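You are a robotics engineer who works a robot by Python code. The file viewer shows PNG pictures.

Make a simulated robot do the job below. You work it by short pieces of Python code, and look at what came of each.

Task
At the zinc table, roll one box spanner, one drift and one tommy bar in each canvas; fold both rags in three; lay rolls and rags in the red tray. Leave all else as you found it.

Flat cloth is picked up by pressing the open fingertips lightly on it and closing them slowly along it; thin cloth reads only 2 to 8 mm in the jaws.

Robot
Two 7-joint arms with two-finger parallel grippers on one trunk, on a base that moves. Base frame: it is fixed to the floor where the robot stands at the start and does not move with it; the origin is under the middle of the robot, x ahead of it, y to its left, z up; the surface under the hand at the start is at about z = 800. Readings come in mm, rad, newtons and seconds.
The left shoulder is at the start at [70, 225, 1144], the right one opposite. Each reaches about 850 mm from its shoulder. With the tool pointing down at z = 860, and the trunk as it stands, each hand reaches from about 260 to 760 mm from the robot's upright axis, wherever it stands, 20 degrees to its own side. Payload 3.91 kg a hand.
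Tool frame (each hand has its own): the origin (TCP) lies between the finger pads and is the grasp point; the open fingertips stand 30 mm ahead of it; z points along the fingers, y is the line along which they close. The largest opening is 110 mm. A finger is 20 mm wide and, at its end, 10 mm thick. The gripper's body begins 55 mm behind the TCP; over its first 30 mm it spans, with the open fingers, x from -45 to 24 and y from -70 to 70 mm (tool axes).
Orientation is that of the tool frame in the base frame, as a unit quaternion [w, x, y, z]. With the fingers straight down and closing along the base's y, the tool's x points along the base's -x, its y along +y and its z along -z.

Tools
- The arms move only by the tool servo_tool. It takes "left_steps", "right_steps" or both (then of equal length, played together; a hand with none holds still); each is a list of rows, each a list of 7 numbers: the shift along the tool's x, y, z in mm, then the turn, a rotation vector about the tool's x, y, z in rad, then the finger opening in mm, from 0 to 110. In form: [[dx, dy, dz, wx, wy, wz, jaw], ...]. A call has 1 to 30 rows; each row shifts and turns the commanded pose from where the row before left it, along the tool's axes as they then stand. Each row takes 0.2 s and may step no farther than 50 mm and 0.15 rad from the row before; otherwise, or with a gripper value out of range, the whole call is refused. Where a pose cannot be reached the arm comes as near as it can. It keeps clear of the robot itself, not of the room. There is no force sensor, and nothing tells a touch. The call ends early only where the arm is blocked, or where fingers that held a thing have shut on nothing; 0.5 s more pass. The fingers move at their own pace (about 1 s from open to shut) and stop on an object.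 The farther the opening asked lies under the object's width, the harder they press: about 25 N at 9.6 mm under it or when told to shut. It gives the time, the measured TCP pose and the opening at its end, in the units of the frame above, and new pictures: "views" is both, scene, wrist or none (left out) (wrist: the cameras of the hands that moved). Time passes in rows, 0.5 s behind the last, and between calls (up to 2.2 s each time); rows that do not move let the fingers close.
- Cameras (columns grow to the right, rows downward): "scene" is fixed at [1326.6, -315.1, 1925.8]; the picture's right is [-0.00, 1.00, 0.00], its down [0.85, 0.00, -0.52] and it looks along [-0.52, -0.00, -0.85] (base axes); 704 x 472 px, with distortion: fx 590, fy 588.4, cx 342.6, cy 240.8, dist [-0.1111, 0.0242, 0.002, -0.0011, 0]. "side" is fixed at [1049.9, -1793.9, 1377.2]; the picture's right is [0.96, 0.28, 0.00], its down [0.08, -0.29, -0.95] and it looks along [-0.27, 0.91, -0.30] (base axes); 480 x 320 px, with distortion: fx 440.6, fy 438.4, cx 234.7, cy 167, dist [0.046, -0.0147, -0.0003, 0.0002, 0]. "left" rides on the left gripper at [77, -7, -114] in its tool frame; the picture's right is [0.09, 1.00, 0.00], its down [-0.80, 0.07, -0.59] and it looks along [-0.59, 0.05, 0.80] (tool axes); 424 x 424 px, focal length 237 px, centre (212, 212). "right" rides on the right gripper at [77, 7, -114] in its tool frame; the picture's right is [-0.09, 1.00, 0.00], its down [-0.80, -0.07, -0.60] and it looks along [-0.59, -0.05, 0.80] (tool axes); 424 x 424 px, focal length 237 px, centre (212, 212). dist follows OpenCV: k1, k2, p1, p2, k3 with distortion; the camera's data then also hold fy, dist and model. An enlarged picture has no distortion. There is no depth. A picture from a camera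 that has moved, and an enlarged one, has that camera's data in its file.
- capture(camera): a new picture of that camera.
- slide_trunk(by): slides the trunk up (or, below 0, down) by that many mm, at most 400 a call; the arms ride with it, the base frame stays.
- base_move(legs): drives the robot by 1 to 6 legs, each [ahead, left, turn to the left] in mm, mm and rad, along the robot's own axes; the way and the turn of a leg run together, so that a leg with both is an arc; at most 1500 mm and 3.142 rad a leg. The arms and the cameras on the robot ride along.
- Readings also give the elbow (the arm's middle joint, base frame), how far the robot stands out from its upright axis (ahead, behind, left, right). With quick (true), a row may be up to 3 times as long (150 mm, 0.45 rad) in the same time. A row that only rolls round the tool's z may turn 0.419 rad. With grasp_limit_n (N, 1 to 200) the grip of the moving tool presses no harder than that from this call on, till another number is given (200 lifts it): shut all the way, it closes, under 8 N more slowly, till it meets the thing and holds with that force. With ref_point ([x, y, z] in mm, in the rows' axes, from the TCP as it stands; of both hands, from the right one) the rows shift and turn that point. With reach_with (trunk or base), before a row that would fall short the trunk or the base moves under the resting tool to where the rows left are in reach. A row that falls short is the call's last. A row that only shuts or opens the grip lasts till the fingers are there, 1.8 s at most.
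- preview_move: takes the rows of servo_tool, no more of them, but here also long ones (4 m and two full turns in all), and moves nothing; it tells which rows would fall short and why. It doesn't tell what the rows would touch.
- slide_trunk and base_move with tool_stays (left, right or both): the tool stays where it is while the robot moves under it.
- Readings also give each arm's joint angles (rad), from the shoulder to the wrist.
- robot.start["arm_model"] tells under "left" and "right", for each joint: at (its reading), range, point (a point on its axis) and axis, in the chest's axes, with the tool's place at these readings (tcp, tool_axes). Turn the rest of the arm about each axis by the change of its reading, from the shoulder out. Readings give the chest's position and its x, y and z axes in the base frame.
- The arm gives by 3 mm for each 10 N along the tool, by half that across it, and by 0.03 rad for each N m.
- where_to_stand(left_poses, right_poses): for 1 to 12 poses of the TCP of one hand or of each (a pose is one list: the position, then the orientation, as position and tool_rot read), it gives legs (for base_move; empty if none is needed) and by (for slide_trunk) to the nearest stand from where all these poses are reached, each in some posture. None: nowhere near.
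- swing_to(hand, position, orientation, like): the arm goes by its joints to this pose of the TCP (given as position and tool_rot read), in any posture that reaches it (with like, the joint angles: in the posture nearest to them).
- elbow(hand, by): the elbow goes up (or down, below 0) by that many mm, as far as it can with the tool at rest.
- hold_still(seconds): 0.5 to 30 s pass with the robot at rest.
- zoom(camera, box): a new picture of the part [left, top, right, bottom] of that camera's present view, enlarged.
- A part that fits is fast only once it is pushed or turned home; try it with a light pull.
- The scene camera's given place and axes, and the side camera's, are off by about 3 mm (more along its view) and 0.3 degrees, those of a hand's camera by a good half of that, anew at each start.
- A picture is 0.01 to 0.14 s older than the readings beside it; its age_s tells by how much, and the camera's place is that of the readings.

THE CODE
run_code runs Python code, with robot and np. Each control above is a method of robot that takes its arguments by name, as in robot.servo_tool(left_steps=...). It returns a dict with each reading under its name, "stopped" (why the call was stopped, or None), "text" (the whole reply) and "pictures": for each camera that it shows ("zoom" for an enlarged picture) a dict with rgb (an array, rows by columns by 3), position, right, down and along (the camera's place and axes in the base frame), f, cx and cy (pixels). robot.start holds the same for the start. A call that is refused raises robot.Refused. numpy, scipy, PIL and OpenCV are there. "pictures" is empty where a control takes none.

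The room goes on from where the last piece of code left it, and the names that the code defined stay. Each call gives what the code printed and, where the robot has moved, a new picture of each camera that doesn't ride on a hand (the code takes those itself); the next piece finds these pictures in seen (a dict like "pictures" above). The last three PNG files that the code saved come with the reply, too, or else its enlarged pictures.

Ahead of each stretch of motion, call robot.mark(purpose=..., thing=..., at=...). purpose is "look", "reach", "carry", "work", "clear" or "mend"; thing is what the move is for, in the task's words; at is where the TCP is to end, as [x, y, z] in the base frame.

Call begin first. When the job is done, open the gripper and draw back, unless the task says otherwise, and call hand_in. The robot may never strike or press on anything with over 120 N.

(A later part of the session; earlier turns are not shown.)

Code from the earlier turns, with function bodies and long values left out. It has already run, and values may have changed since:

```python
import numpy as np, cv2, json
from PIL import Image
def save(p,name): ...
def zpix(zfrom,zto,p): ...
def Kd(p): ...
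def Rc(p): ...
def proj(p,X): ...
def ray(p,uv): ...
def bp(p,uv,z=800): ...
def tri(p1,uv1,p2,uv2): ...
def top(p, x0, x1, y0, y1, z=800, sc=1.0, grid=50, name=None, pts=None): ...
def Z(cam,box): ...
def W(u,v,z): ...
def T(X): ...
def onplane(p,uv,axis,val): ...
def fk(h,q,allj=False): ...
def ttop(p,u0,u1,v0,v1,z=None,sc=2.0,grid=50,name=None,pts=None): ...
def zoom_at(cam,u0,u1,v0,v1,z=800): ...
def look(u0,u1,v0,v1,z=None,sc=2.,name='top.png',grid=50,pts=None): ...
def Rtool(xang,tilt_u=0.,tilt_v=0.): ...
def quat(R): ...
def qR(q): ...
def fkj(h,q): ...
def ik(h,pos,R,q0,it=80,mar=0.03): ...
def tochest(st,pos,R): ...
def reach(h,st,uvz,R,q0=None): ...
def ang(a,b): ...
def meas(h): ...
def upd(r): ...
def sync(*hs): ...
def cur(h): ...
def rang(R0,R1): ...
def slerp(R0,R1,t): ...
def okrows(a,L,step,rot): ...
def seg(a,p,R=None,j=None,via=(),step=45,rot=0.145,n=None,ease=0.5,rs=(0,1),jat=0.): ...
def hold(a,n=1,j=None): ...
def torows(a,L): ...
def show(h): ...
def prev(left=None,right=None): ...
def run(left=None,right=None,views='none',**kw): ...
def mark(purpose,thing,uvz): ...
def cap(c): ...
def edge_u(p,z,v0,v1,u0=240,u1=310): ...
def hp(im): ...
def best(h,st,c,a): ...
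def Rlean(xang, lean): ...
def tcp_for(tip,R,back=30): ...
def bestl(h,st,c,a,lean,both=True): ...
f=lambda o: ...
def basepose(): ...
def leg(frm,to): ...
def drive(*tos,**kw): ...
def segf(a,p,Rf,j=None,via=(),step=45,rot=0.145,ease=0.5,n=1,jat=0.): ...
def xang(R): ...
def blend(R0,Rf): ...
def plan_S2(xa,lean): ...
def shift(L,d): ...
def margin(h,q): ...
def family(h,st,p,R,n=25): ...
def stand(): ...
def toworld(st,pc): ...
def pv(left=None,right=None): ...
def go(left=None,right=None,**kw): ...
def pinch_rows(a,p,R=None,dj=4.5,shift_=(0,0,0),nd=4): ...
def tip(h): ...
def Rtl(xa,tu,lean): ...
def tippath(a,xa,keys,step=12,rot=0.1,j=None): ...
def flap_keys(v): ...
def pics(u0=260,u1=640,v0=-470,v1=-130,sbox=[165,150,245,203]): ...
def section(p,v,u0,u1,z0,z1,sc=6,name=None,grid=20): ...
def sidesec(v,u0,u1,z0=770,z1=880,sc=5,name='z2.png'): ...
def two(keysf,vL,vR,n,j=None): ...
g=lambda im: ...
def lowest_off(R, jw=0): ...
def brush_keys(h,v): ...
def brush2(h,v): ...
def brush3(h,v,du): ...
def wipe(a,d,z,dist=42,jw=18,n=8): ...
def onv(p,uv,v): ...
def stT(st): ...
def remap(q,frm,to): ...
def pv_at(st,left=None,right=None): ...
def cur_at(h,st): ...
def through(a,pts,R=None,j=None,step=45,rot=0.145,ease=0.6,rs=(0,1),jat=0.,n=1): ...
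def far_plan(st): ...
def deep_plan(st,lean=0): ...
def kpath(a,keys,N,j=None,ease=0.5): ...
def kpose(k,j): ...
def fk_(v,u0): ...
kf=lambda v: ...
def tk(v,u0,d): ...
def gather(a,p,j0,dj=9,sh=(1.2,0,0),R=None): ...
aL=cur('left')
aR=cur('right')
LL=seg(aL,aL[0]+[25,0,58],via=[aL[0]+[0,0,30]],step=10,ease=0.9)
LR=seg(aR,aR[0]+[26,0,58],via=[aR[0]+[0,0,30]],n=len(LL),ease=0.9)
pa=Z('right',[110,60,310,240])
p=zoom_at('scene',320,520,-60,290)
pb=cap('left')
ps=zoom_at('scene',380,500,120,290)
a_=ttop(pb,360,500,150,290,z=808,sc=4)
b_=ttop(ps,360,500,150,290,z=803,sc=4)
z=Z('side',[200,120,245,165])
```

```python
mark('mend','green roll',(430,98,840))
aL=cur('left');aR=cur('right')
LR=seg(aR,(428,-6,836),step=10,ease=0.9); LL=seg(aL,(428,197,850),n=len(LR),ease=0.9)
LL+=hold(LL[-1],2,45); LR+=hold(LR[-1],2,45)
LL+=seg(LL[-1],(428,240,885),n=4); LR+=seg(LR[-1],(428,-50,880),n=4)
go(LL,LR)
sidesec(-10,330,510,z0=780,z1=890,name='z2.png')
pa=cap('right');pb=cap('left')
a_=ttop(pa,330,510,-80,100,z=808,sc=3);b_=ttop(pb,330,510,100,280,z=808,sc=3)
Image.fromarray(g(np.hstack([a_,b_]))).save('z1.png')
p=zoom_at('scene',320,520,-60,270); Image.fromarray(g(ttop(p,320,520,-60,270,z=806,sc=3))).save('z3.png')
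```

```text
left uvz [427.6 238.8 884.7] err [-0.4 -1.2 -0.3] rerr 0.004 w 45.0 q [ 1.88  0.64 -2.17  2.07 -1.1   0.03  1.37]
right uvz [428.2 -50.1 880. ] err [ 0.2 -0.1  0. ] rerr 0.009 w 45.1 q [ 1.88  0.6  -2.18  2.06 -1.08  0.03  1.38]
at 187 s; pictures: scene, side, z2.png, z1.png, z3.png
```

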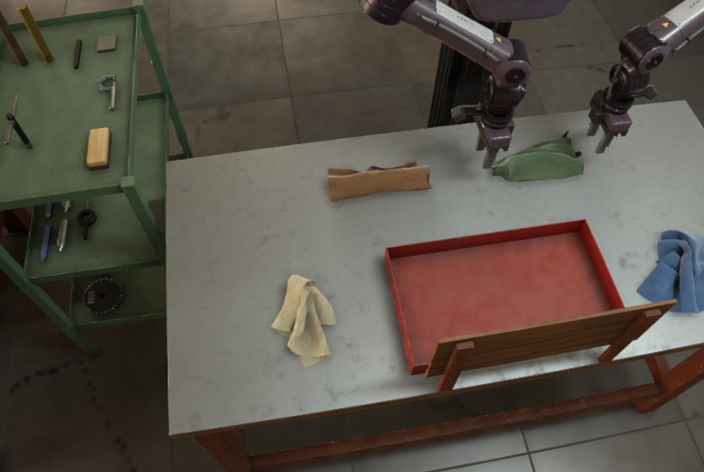

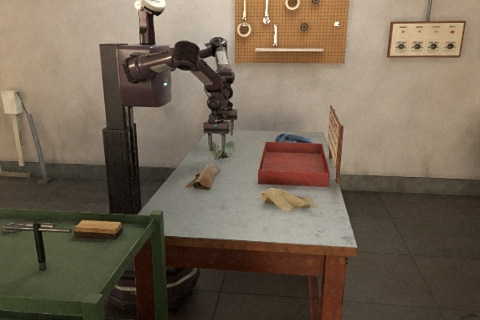

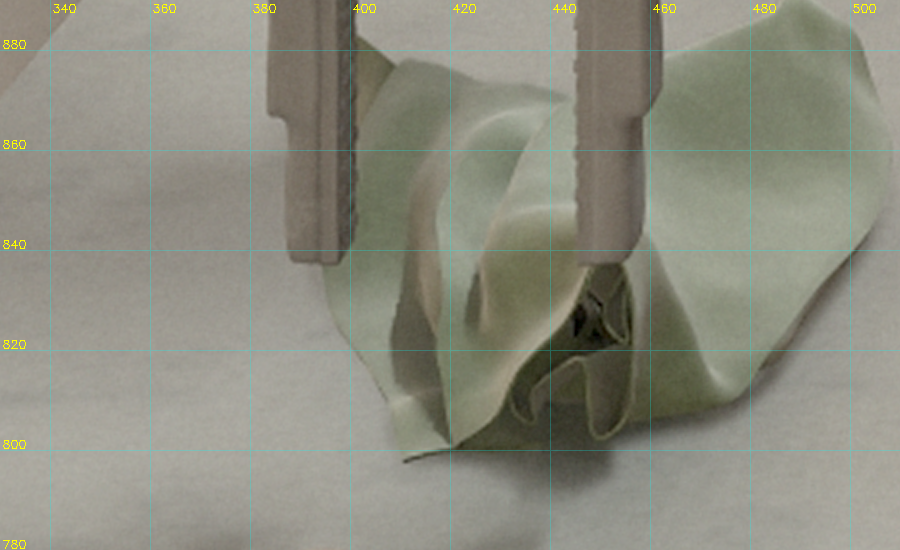

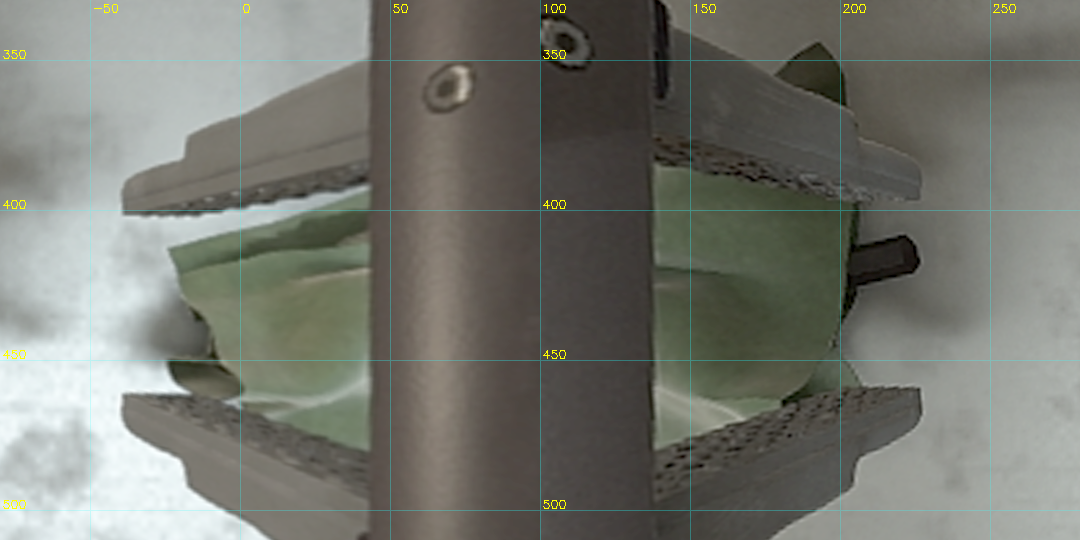

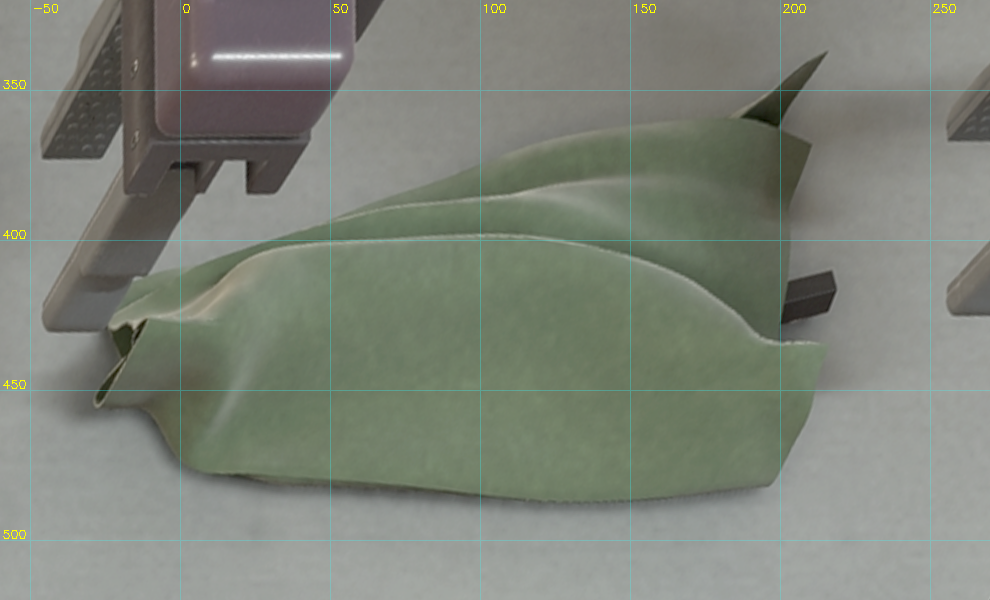

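```python
p=zoom_at('scene',330,500,90,250,z=815); Image.fromarray(g(p['rgb'])).save('z1.png')
p=zoom_at('scene',370,500,-50,90,z=815); Image.fromarray(g(p['rgb'])).save('z2.png')
pb=Z('left',[60,110,300,260]); pa=Z('right',[120,110,330,260]); Image.fromarray(g(np.hstack([pa['rgb'],pb['rgb']]))).save('z3.png')
```

```text
at 187 s; pictures: z1.png, z2.png, z3.png
```

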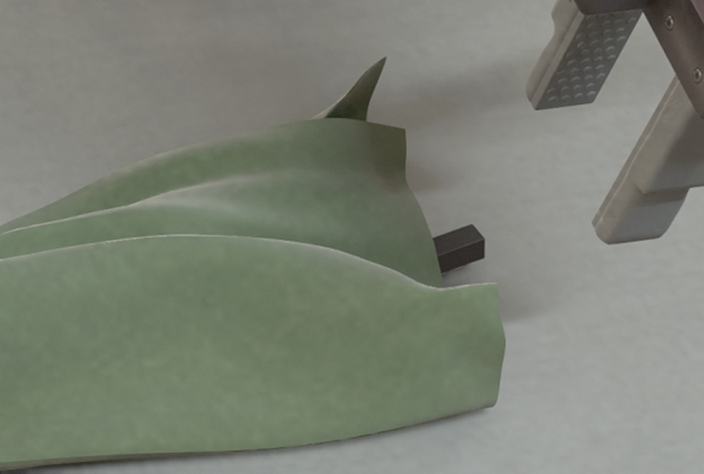

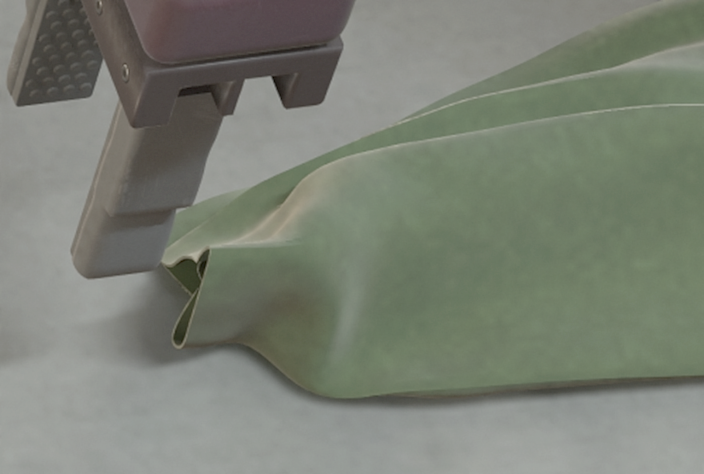

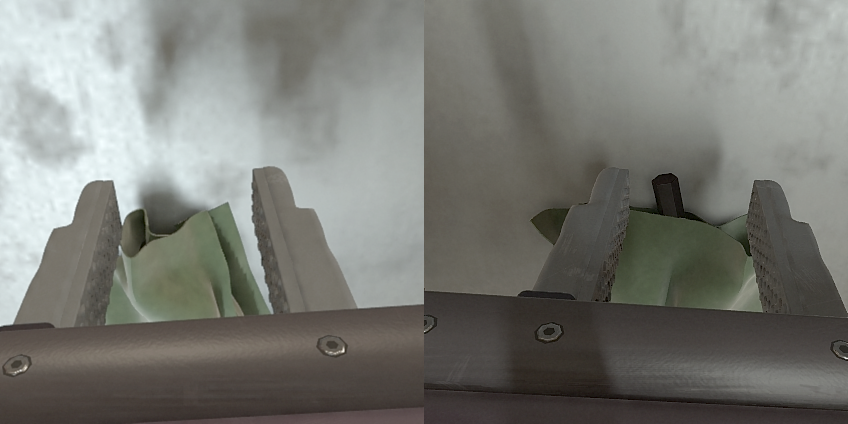

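```python
ps=zoom_at('scene',330,500,90,250,z=815); pd=Z('side',[205,135,240,162]); Image.fromarray(g(pd['rgb'])).save('z1.png')
pb=cap('left')
def epi(p1,uv,p2,zs=(800,820,840,860)):
    return [(z,T(bp(p1,[uv],z)[0]).round(),proj(p2,bp(p1,[uv],z))[0].round()) for z in zs]
for nm,uv in (('A',(385,57)),('B',(405,129)),('ridge end',(497,284)),('front',(495,406)),('tommy',(483,237))):
    print(nm); 
    for e in epi(ps,uv,pd,(796,816,836)): print('   ',e, proj(pb,bp(ps,[uv],e[0]))[0].round())
Image.fromarray(g(cv2.resize(pb['rgb'],None,fx=2,fy=2))).save('z2.png')
```

```text
A
    (796, array([329., 222., 796.]), array([ 48., 136.])) [102. 153.]
    (816, array([345., 209., 816.]), array([ 79., 100.])) [116. 178.]
    (836, array([362., 196., 836.]), array([111.,  64.])) [130. 205.]
B
    (796, array([360., 217., 796.]), array([117., 141.])) [138. 161.]
    (816, array([376., 204., 816.]), array([147., 105.])) [151. 186.]
    (836, array([392., 191., 836.]), array([178.,  68.])) [166. 212.]
ridge end
    (796, array([428., 223., 796.]), array([272., 142.])) [211. 162.]
    (816, array([443., 210., 816.]), array([301., 107.])) [226. 186.]
    (836, array([457., 196., 836.]), array([331.,  70.])) [242. 213.]
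front
    (796, array([475., 204., 796.]), array([374., 157.])) [257. 184.]
    (816, array([489., 191., 816.]), array([403., 121.])) [272. 207.]
    (836, array([503., 178., 836.]), array([432.,  84.])) [288. 233.]
tommy
    (796, array([408., 226., 796.]), array([229., 139.])) [190. 157.]
    (816, array([423., 212., 816.]), array([258., 104.])) [205. 182.]
    (836, array([439., 199., 836.]), array([288.,  67.])) [221. 209.]
at 187 s; pictures: z1.png, z2.png
```

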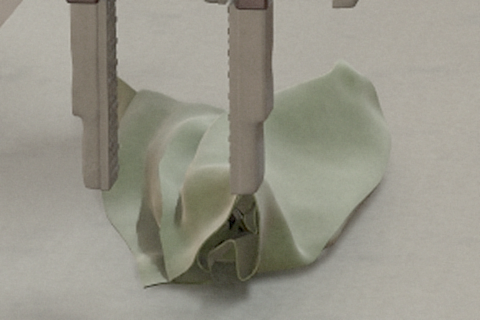

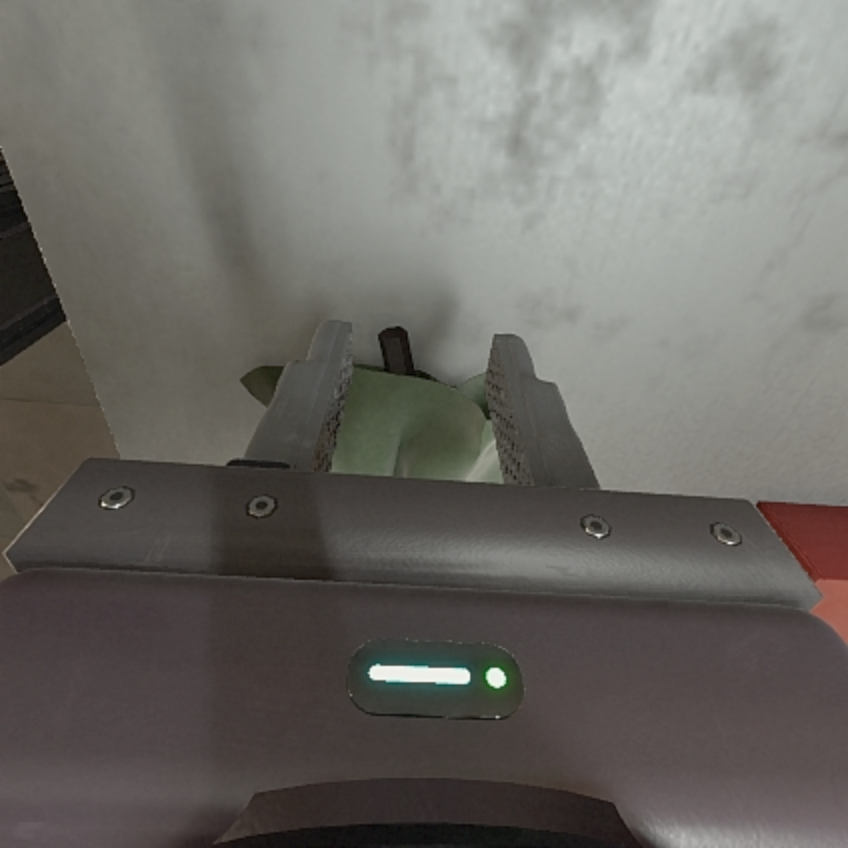

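```python
sync(); aL=cur('left'); aR=cur('right')
kB=(392,222,846,0,-55,0)
LL=seg(aL,*kpose(kB,32),via=[(415,270,890)],n=8)
LR=seg(aR,(408,-13,868),j=26,n=len(LL))
LL2=seg(LL[-1],kpose((392,185,820,0,-55,0),32)[0],step=12)
print(pv(LL+LL2,LR))
mark('mend','green canvas',kpose((392,185,820,0,-55,0),32)[0])
go(LL,LR)
pa=Z('right',[130,60,290,240]);pb=Z('left',[110,60,310,260])
Image.fromarray(g(np.hstack([pa['rgb'],pb['rgb']]))).save('z1.png')
pa=cap('right'); Image.fromarray(g(ttop(pa,360,480,-60,60,z=804,sc=5))).save('z2.png')
ps=zoom_at('scene',330,500,90,280,z=815); Image.fromarray(g(ps['rgb'])).save('z3.png')
```

```text
every row is in reach
left uvz [392.7 246.4 863.1] err [ 0.7 -0.2 -0.1] rerr 0.012 w 32.0 q [ 1.47  1.32 -2.14  2.04 -0.39  0.47 -0.89]
right uvz [407.1 -12.7 867.6] err [-0.9  0.3 -0.4] rerr 0.002 w 26.1 q [ 1.82  0.49 -2.14  2.07 -1.08 -0.02  1.51]
at 190 s; pictures: scene, side, z1.png, z2.png, z3.png
```

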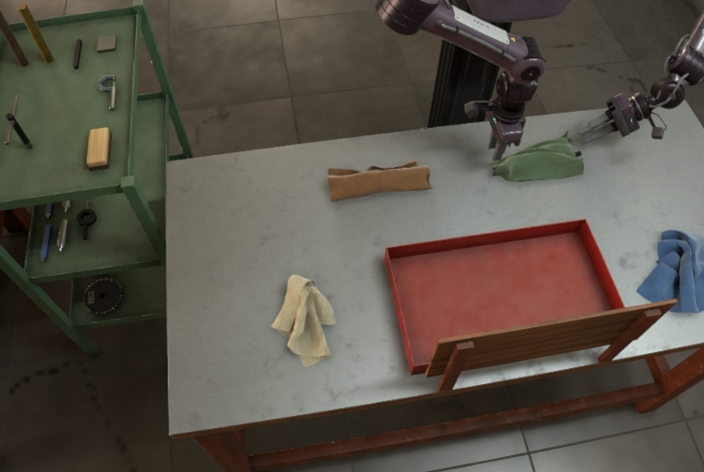

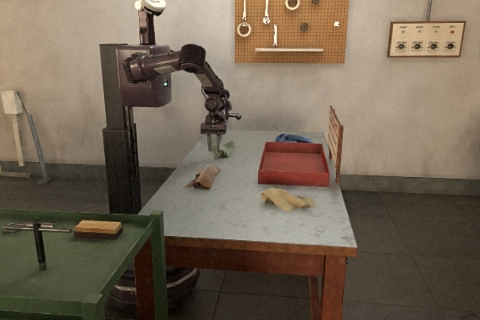

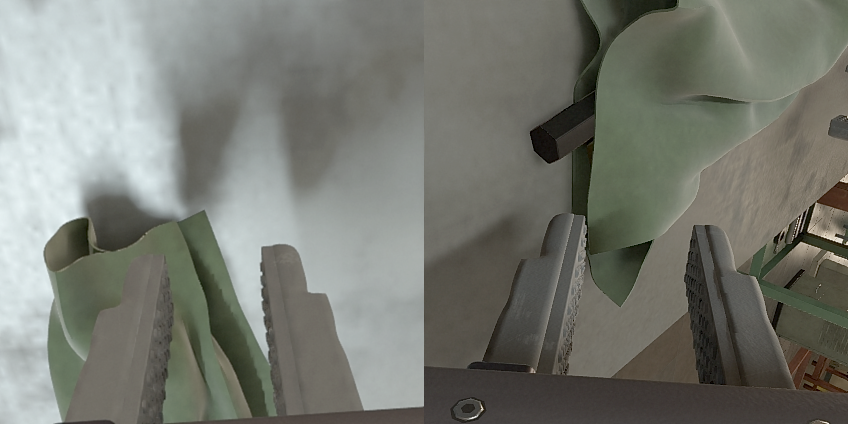

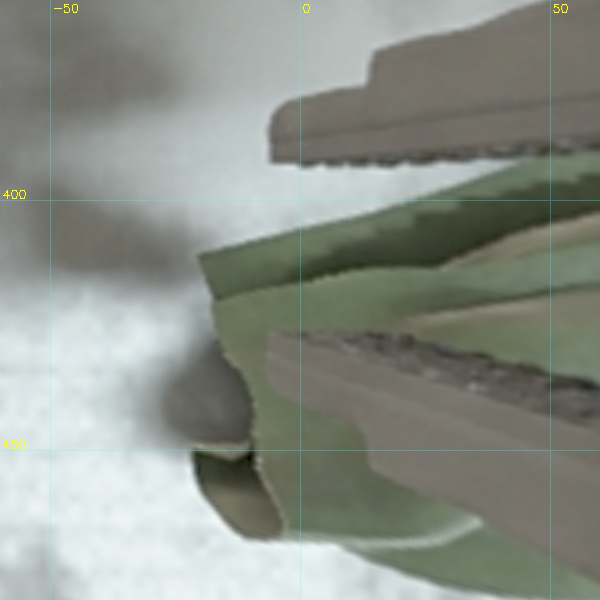

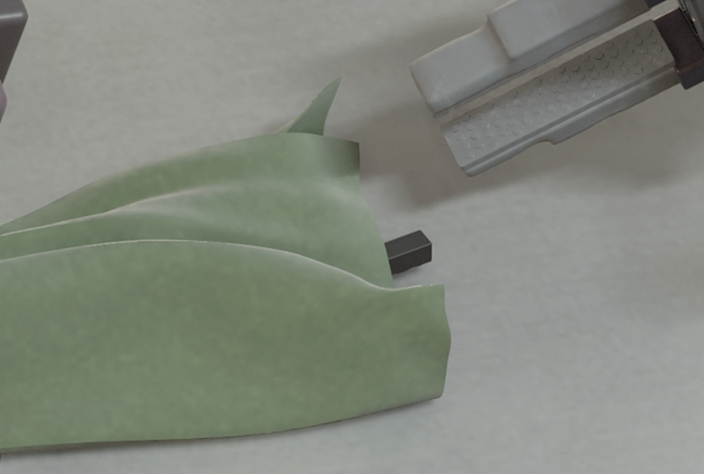

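```python
def scene_fix(p):
    q=dict(p); q['position']=p['position']+W(0,4,5); return q
pbz=Z('left',[110,60,310,260]); Image.fromarray(g(cv2.resize(pbz['rgb'],None,fx=2,fy=2,interpolation=cv2.INTER_CUBIC))).save('z1.png')
pf=scene_fix(ps)
for nm,a,b in (('A',(341,77),(622-424,305)),('B',(359,144),(650-424,240)),('B2',(359,144),(592-424,255)),('B3',(361,190),(592-424,255)),('tommy',(431,245),(545-424,143))):
    q=tri(pf,a,pbz,b); print(nm,T(q[0]).round(),round(q[1],1))
for z in (802,810,820,830): print(z,T(bp(pbz,[(592-424,255),(590-424,200),(597-424,100),(573-424,180)],z)).round().tolist())
```

```text
A [355. 206. 831.] 2.0
B [386. 200. 835.] 3.5
B2 [375. 210. 818.] 1.0
B3 [381. 210. 813.] 15.1
tommy [417. 224. 809.] 2.4
802 [[362.0, 191.0, 802.0], [388.0, 193.0, 802.0], [425.0, 190.0, 802.0], [399.0, 204.0, 802.0]]
810 [[369.0, 201.0, 810.0], [393.0, 203.0, 810.0], [428.0, 200.0, 810.0], [403.0, 213.0, 810.0]]
820 [[378.0, 213.0, 820.0], [400.0, 215.0, 820.0], [432.0, 213.0, 820.0], [409.0, 224.0, 820.0]]
830 [[386.0, 226.0, 830.0], [406.0, 227.0, 830.0], [436.0, 225.0, 830.0], [415.0, 235.0, 830.0]]
at 190 s; pictures: z1.png
```

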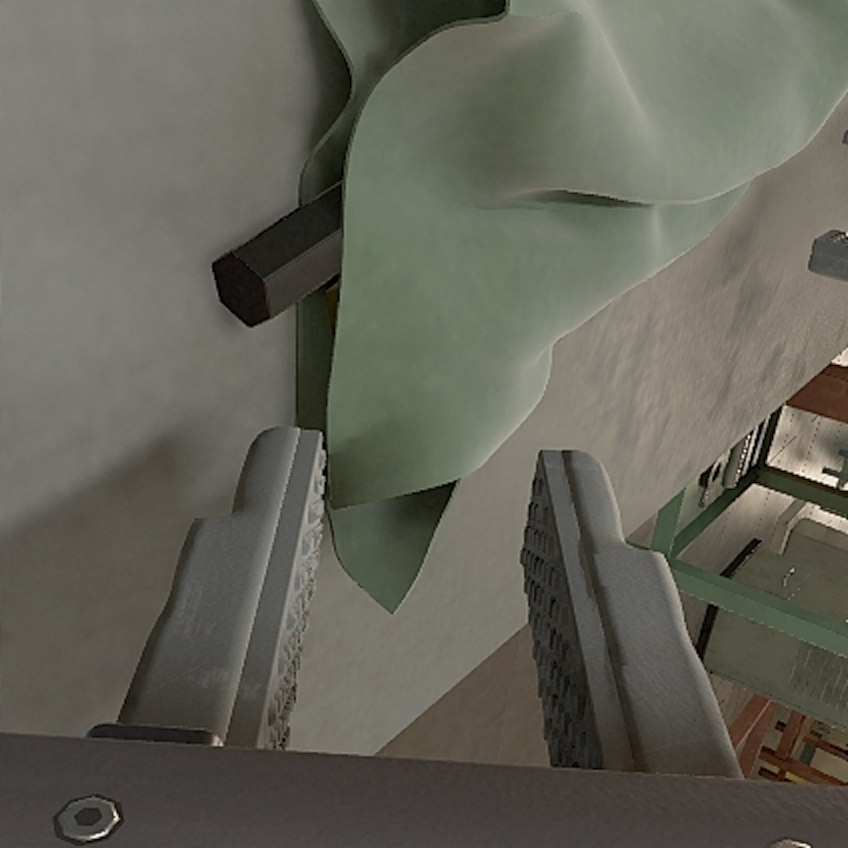

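```python
sync(); aL=cur('left'); aR=cur('right')
LL=seg(aL,*kpose((386,197,845,0,0,0),38),via=[(388,225,890)],n=7)
LL+=seg(LL[-1],(386,197,838.5),step=12,ease=0.9); q=LL[-1]; LL+=hold(q,1)
for i,j in enumerate([33,28,23,18,13,8,0]): LL.append((q[0]+[0,-1.2*(i+1),0],q[1],j))
LL+=hold(LL[-1],2)
LR=pinch_rows(aR,(408,-9,829.3),dj=4,shift_=(-8,0,0),nd=4); LR=hold(aR,max(0,len(LL)-len(LR)))+LR
go(LL,LR)
pa=Z('right',[130,60,290,240]);pb=Z('left',[110,60,310,260])
Image.fromarray(g(np.hstack([pa['rgb'],pb['rgb']]))).save('z1.png')
ps=zoom_at('scene',330,500,-40,260,z=815); Image.fromarray(g(ps['rgb'])).save('z3.png')
```

```text
left uvz [386.9 185.4 852.9] err [ 0.9 -3.2 14.4] rerr 0.017 w 7.3 q [ 1.64  0.53 -2.02  2.07 -1.16 -0.14 -0.07]
right uvz [401.2 -10.2 831.9] err [ 1.2 -1.2  2.6] rerr 0.010 w 0.0 q [ 1.73  0.46 -2.19  2.01 -1.01 -0.1   1.48]
at 195 s; pictures: scene, side, z1.png, z3.png
```

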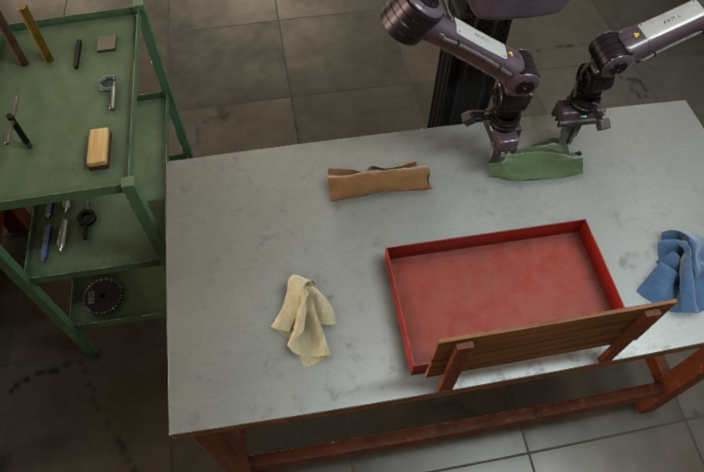

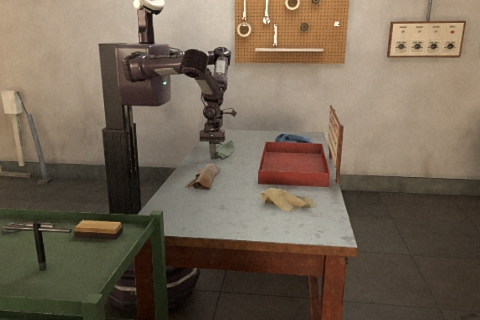

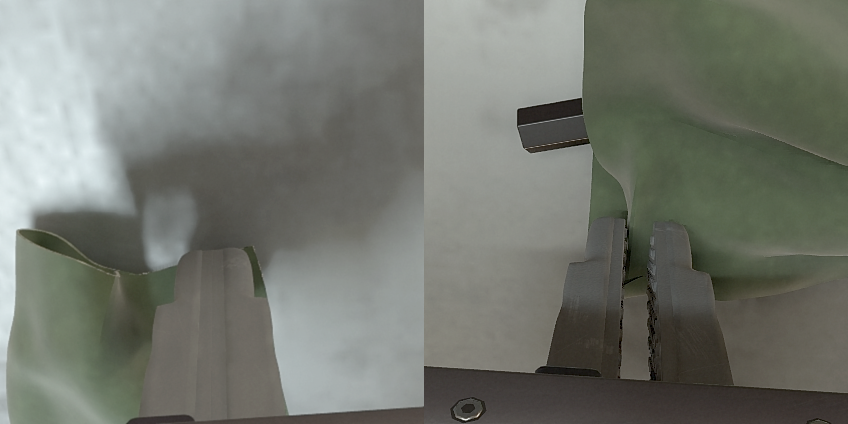

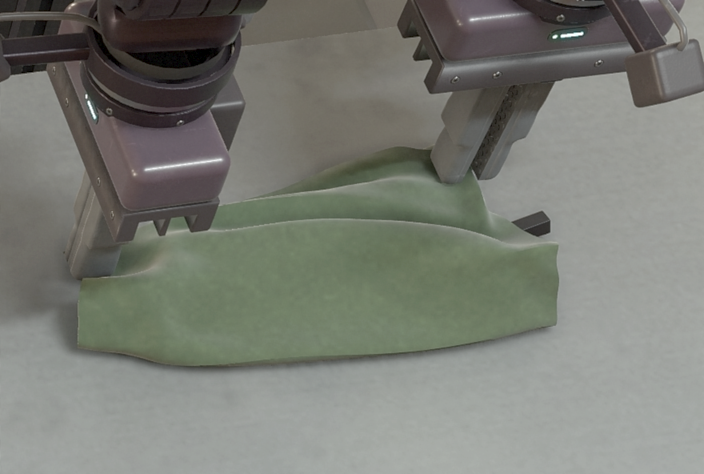

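```python
aL=cur('left'); aR=cur('right')
LL=seg(aL,(386,188,854.5),n=3)+[]; LL+=hold(LL[-1],2)
LR=seg(aR,(402,-8,845),n=3); LR+=hold(LR[-1],2,24)
go(LL,LR)
pa=Z('right',[130,60,290,240]);pb=Z('left',[130,90,290,240])
Image.fromarray(g(np.hstack([pa['rgb'],pb['rgb']]))).save('z1.png')
pa=cap('right'); Image.fromarray(g(ttop(pa,360,480,-60,60,z=803,sc=5))).save('z2.png')
sidesec(-10,340,520,z0=780,z1=890,name='z3.png');
```

```text
left uvz [386.3 187.  856.6] err [ 0.3 -1.   2.1] rerr 0.003 w 1.7 q [ 1.65  0.52 -2.01  2.09 -1.18 -0.13 -0.05]
right uvz [402.2  -8.2 845.4] err [ 0.2 -0.2  0.4] rerr 0.008 w 24.1 q [ 1.75  0.46 -2.17  2.04 -1.04 -0.08  1.5 ]
at 197 s; pictures: scene, side, z1.png, z2.png, z3.png
```

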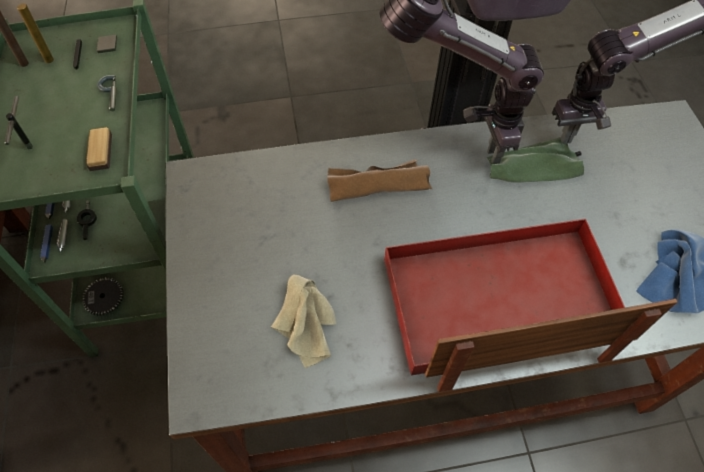

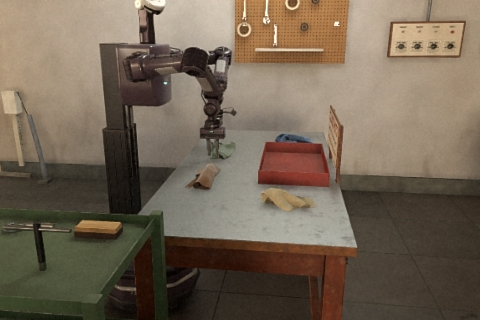

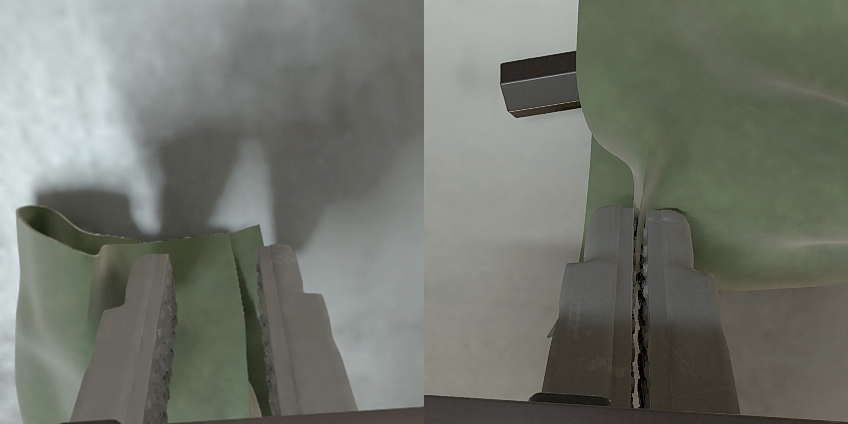

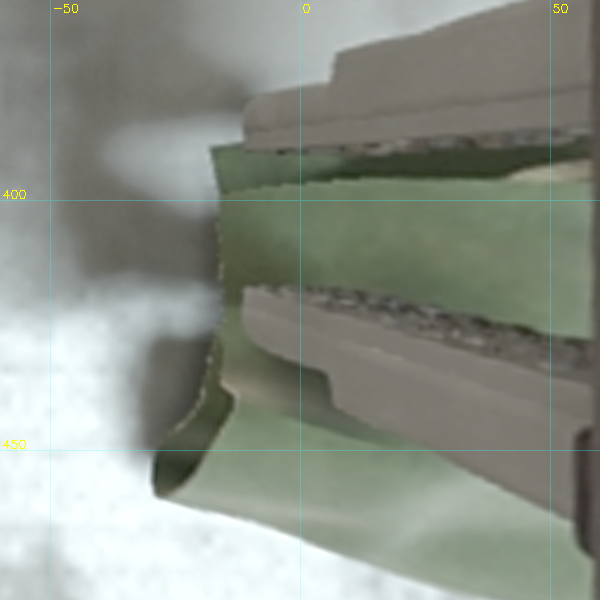

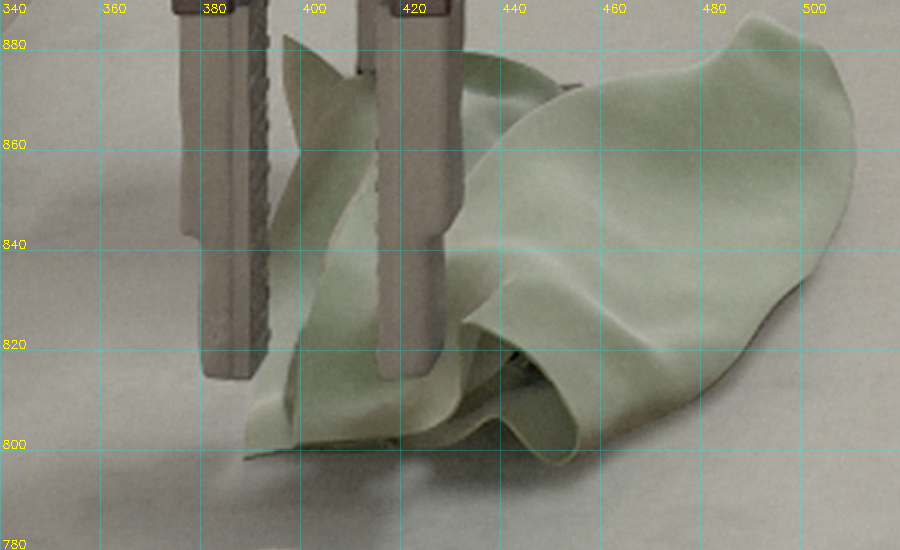

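```python
aL=cur('left'); aR=cur('right')
LL=through(aL,[(395,192,890),(440,198,935),(500,202,955)],step=16,ease=0.8)
LR=seg(aR,(420,-70,900),n=6,via=[(402,-15,880)])
go(LL,LR)
sidesec(0,330,570,z0=780,z1=980,sc=4,name='z3.png')
p=zoom_at('scene',300,560,-60,270); Image.fromarray(g(p['rgb'])).save('z2.png')
pa=cap('right');pb=cap('left'); Image.fromarray(g(np.hstack([pa['rgb'],pb['rgb']]))).save('z1.png')
```

```text
left uvz [500.7 202.  955.1] err [ 0.7 -0.   0.1] rerr 0.007 w 1.7 q [ 1.9   0.51 -1.97  1.8  -1.28  0.23 -0.3 ]
right uvz [420.7 -70.6 899.8] err [ 0.7 -0.6 -0.2] rerr 0.008 w 24.1 q [ 1.95  0.7  -2.19  2.13 -1.11  0.04  1.36]
at 201 s; pictures: scene, side, z3.png, z2.png, z1.png
```

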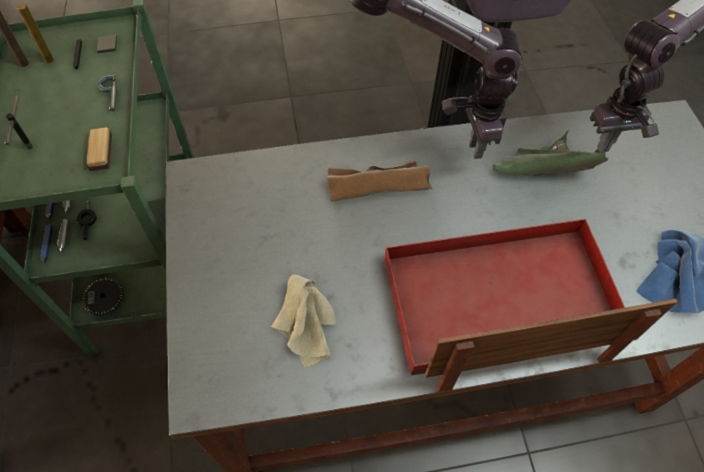

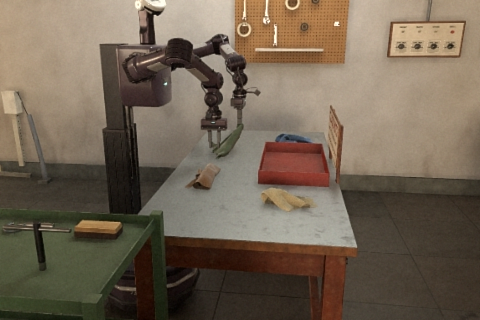

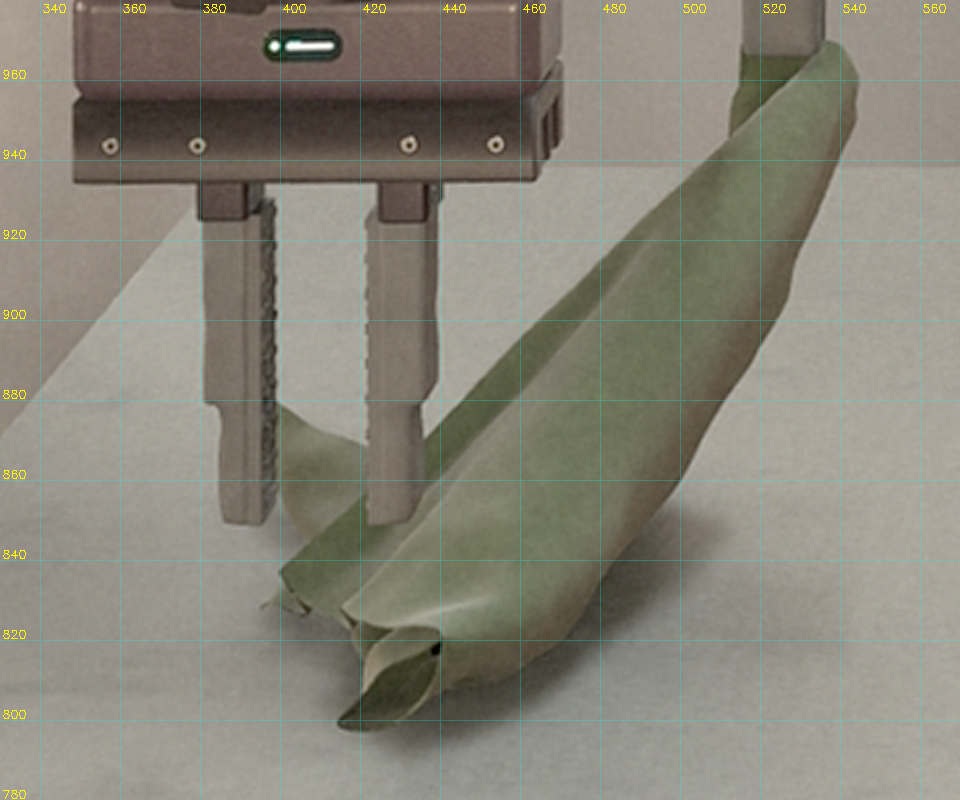

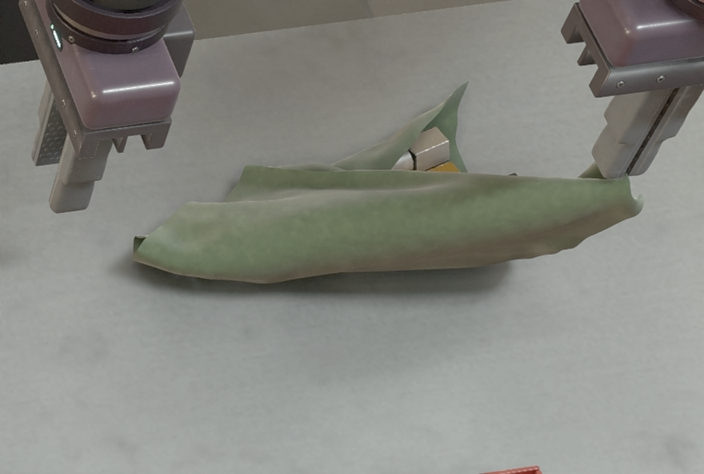

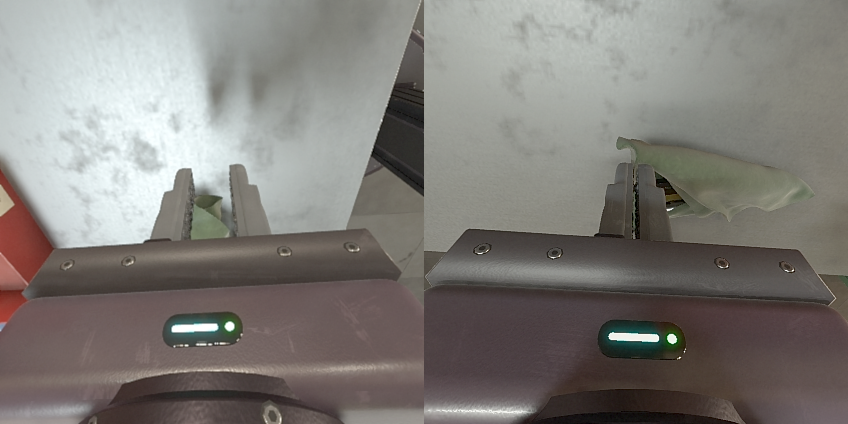

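```python
pbz=Z('left',[190,110,400,260]); Image.fromarray(g(cv2.resize(pbz['rgb'],None,fx=2,fy=2,interpolation=cv2.INTER_CUBIC))).save('z1.png')
ps=zoom_at('scene',360,480,-40,120,z=820); Image.fromarray(g(ps['rgb'])).save('z2.png')
pd=Z('side',[208,135,238,160]); Image.fromarray(g(pd['rgb'])).save('z3.png')
```

```text
at 201 s; pictures: z1.png, z2.png, z3.png
```

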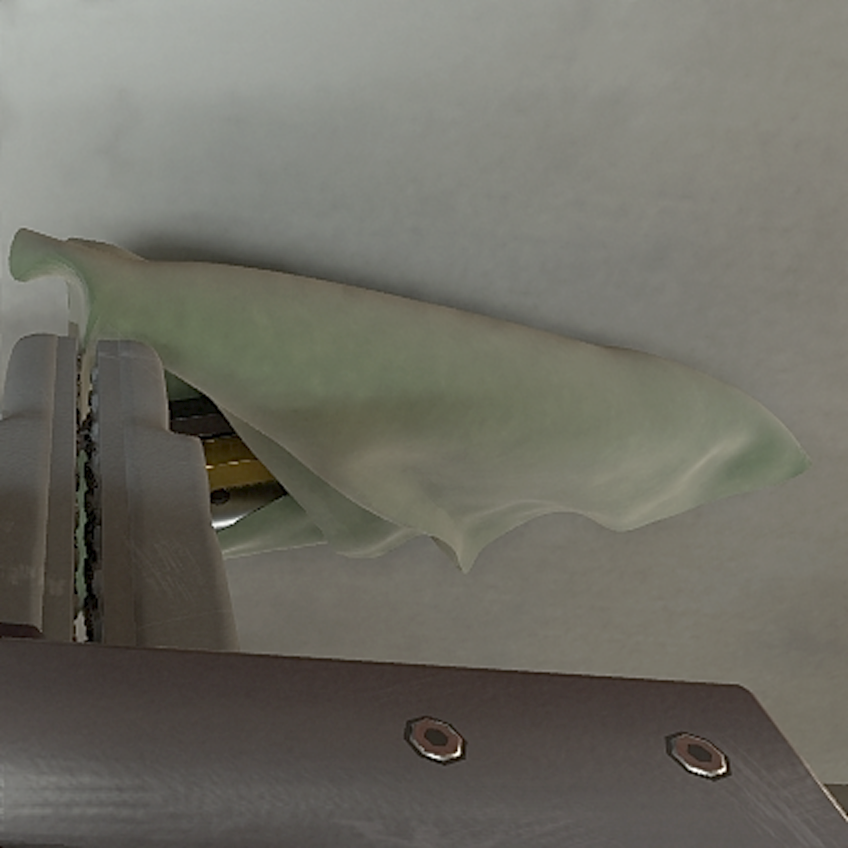

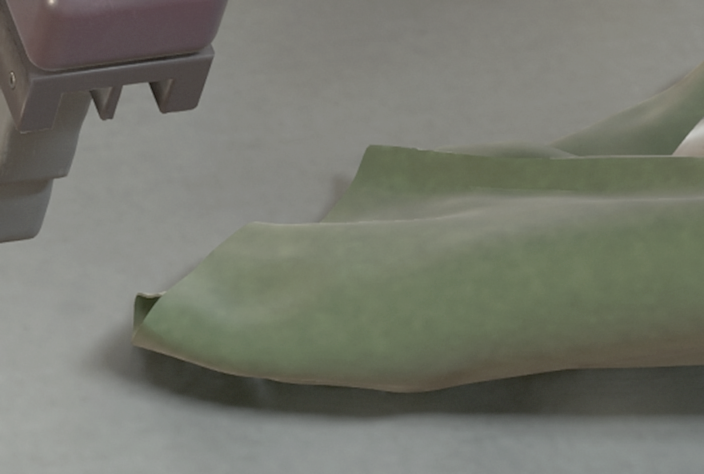

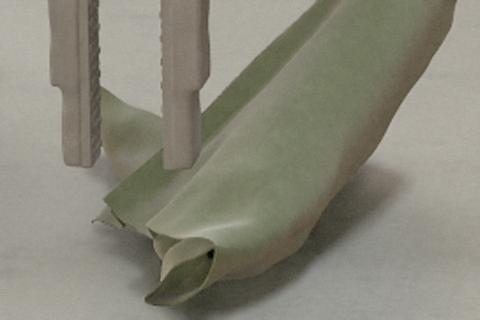

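```python
pf=scene_fix(ps)
for nm,a,b,c in (('C',(370,146),(232.5,286),(104,201)),('D',(252,223),(312,265),(147,226)),('E',(134,343),(405,232),(145,299)),('F',None,(167,275),(92,222))):
    if a: q=tri(pf,a,pbz,b); print(nm,T(q[0]).round(),round(q[1],1))
    q=tri(pd,c,pbz,b); print(nm,' side',T(q[0]).round(),round(q[1],1))
```

```text
C [385.  64. 817.] 0.9
C  side [388.  65. 818.] 1.8
D [410.  21. 821.] 0.9
D  side [412.  22. 821.] 1.7
E [442. -23. 822.] 4.2
E  side [426. -40. 808.] 10.9
F  side [377. 103. 799.] 0.3
at 201 s; pictures: none, as the robot has not moved
```

```python
aL=cur('left')
LL=through(aL,[(560,204,925),(592,206,875),(600,207,842)],step=16,ease=0.8)
go(LL)
sidesec(0,330,610,z0=770,z1=900,sc=3.5,name='z3.png')
p=zoom_at('scene',320,630,-60,270); Image.fromarray(g(ttop(p,320,630,-60,270,z=803,sc=3))).save('z2.png')
pb=cap('left'); Image.fromarray(g(pb['rgb'])).save('z1.png')
```

```text
left uvz [599.5 206.5 841.2] err [-0.5 -0.5 -0.8] rerr 0.007 w 1.7 q [ 1.65  0.27 -2.13  1.22 -1.09  0.25 -0.58]
at 205 s; pictures: scene, side, z3.png, z2.png, z1.png
```

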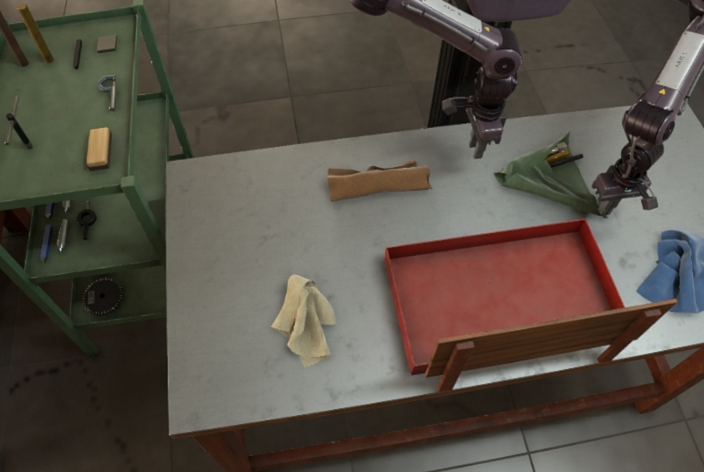

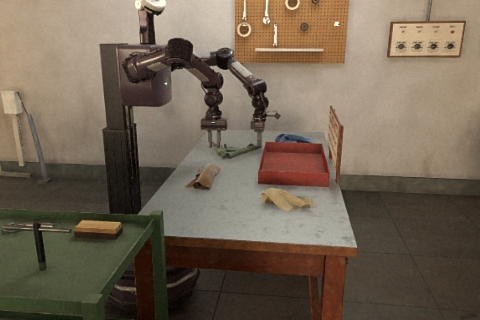

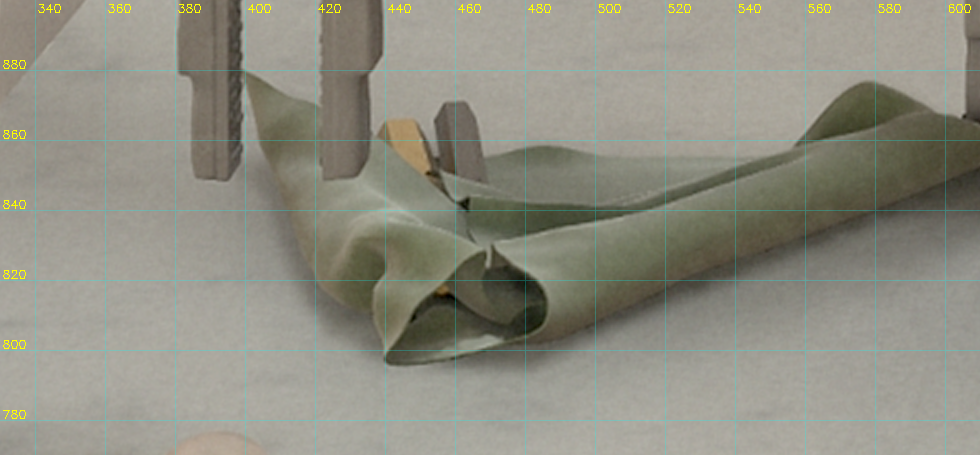

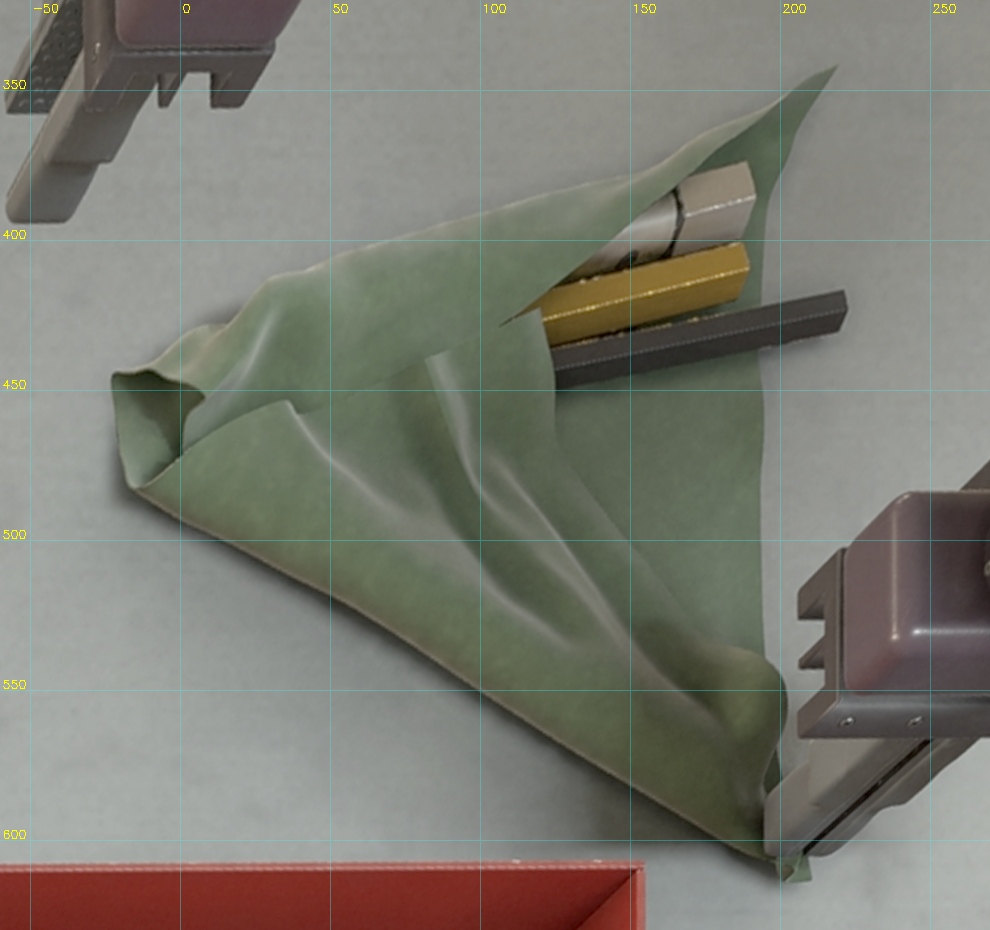

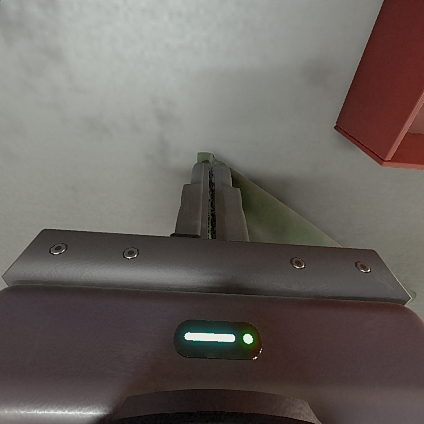

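```python
sync('right'); aR=cur('right')
LR=seg(aR,(470,105,872),Rtool(350),56,via=[(460,60,905)],n=10)
go(right=LR)
pa=cap('right'); Image.fromarray(g(ttop(pa,400,560,30,210,z=815,sc=5))).save('z2.png'); Image.fromarray(g(Z('right',[110,60,310,250])['rgb'])).save('z1.png')
```

```text
right uvz [469.3 105.8 871.7] err [-0.7  0.8 -0.3] rerr 0.009 w 56.0 q [ 1.87  0.03 -2.19  1.66 -0.95  0.25  0.21]
at 208 s; pictures: scene, side, z2.png, z1.png
```

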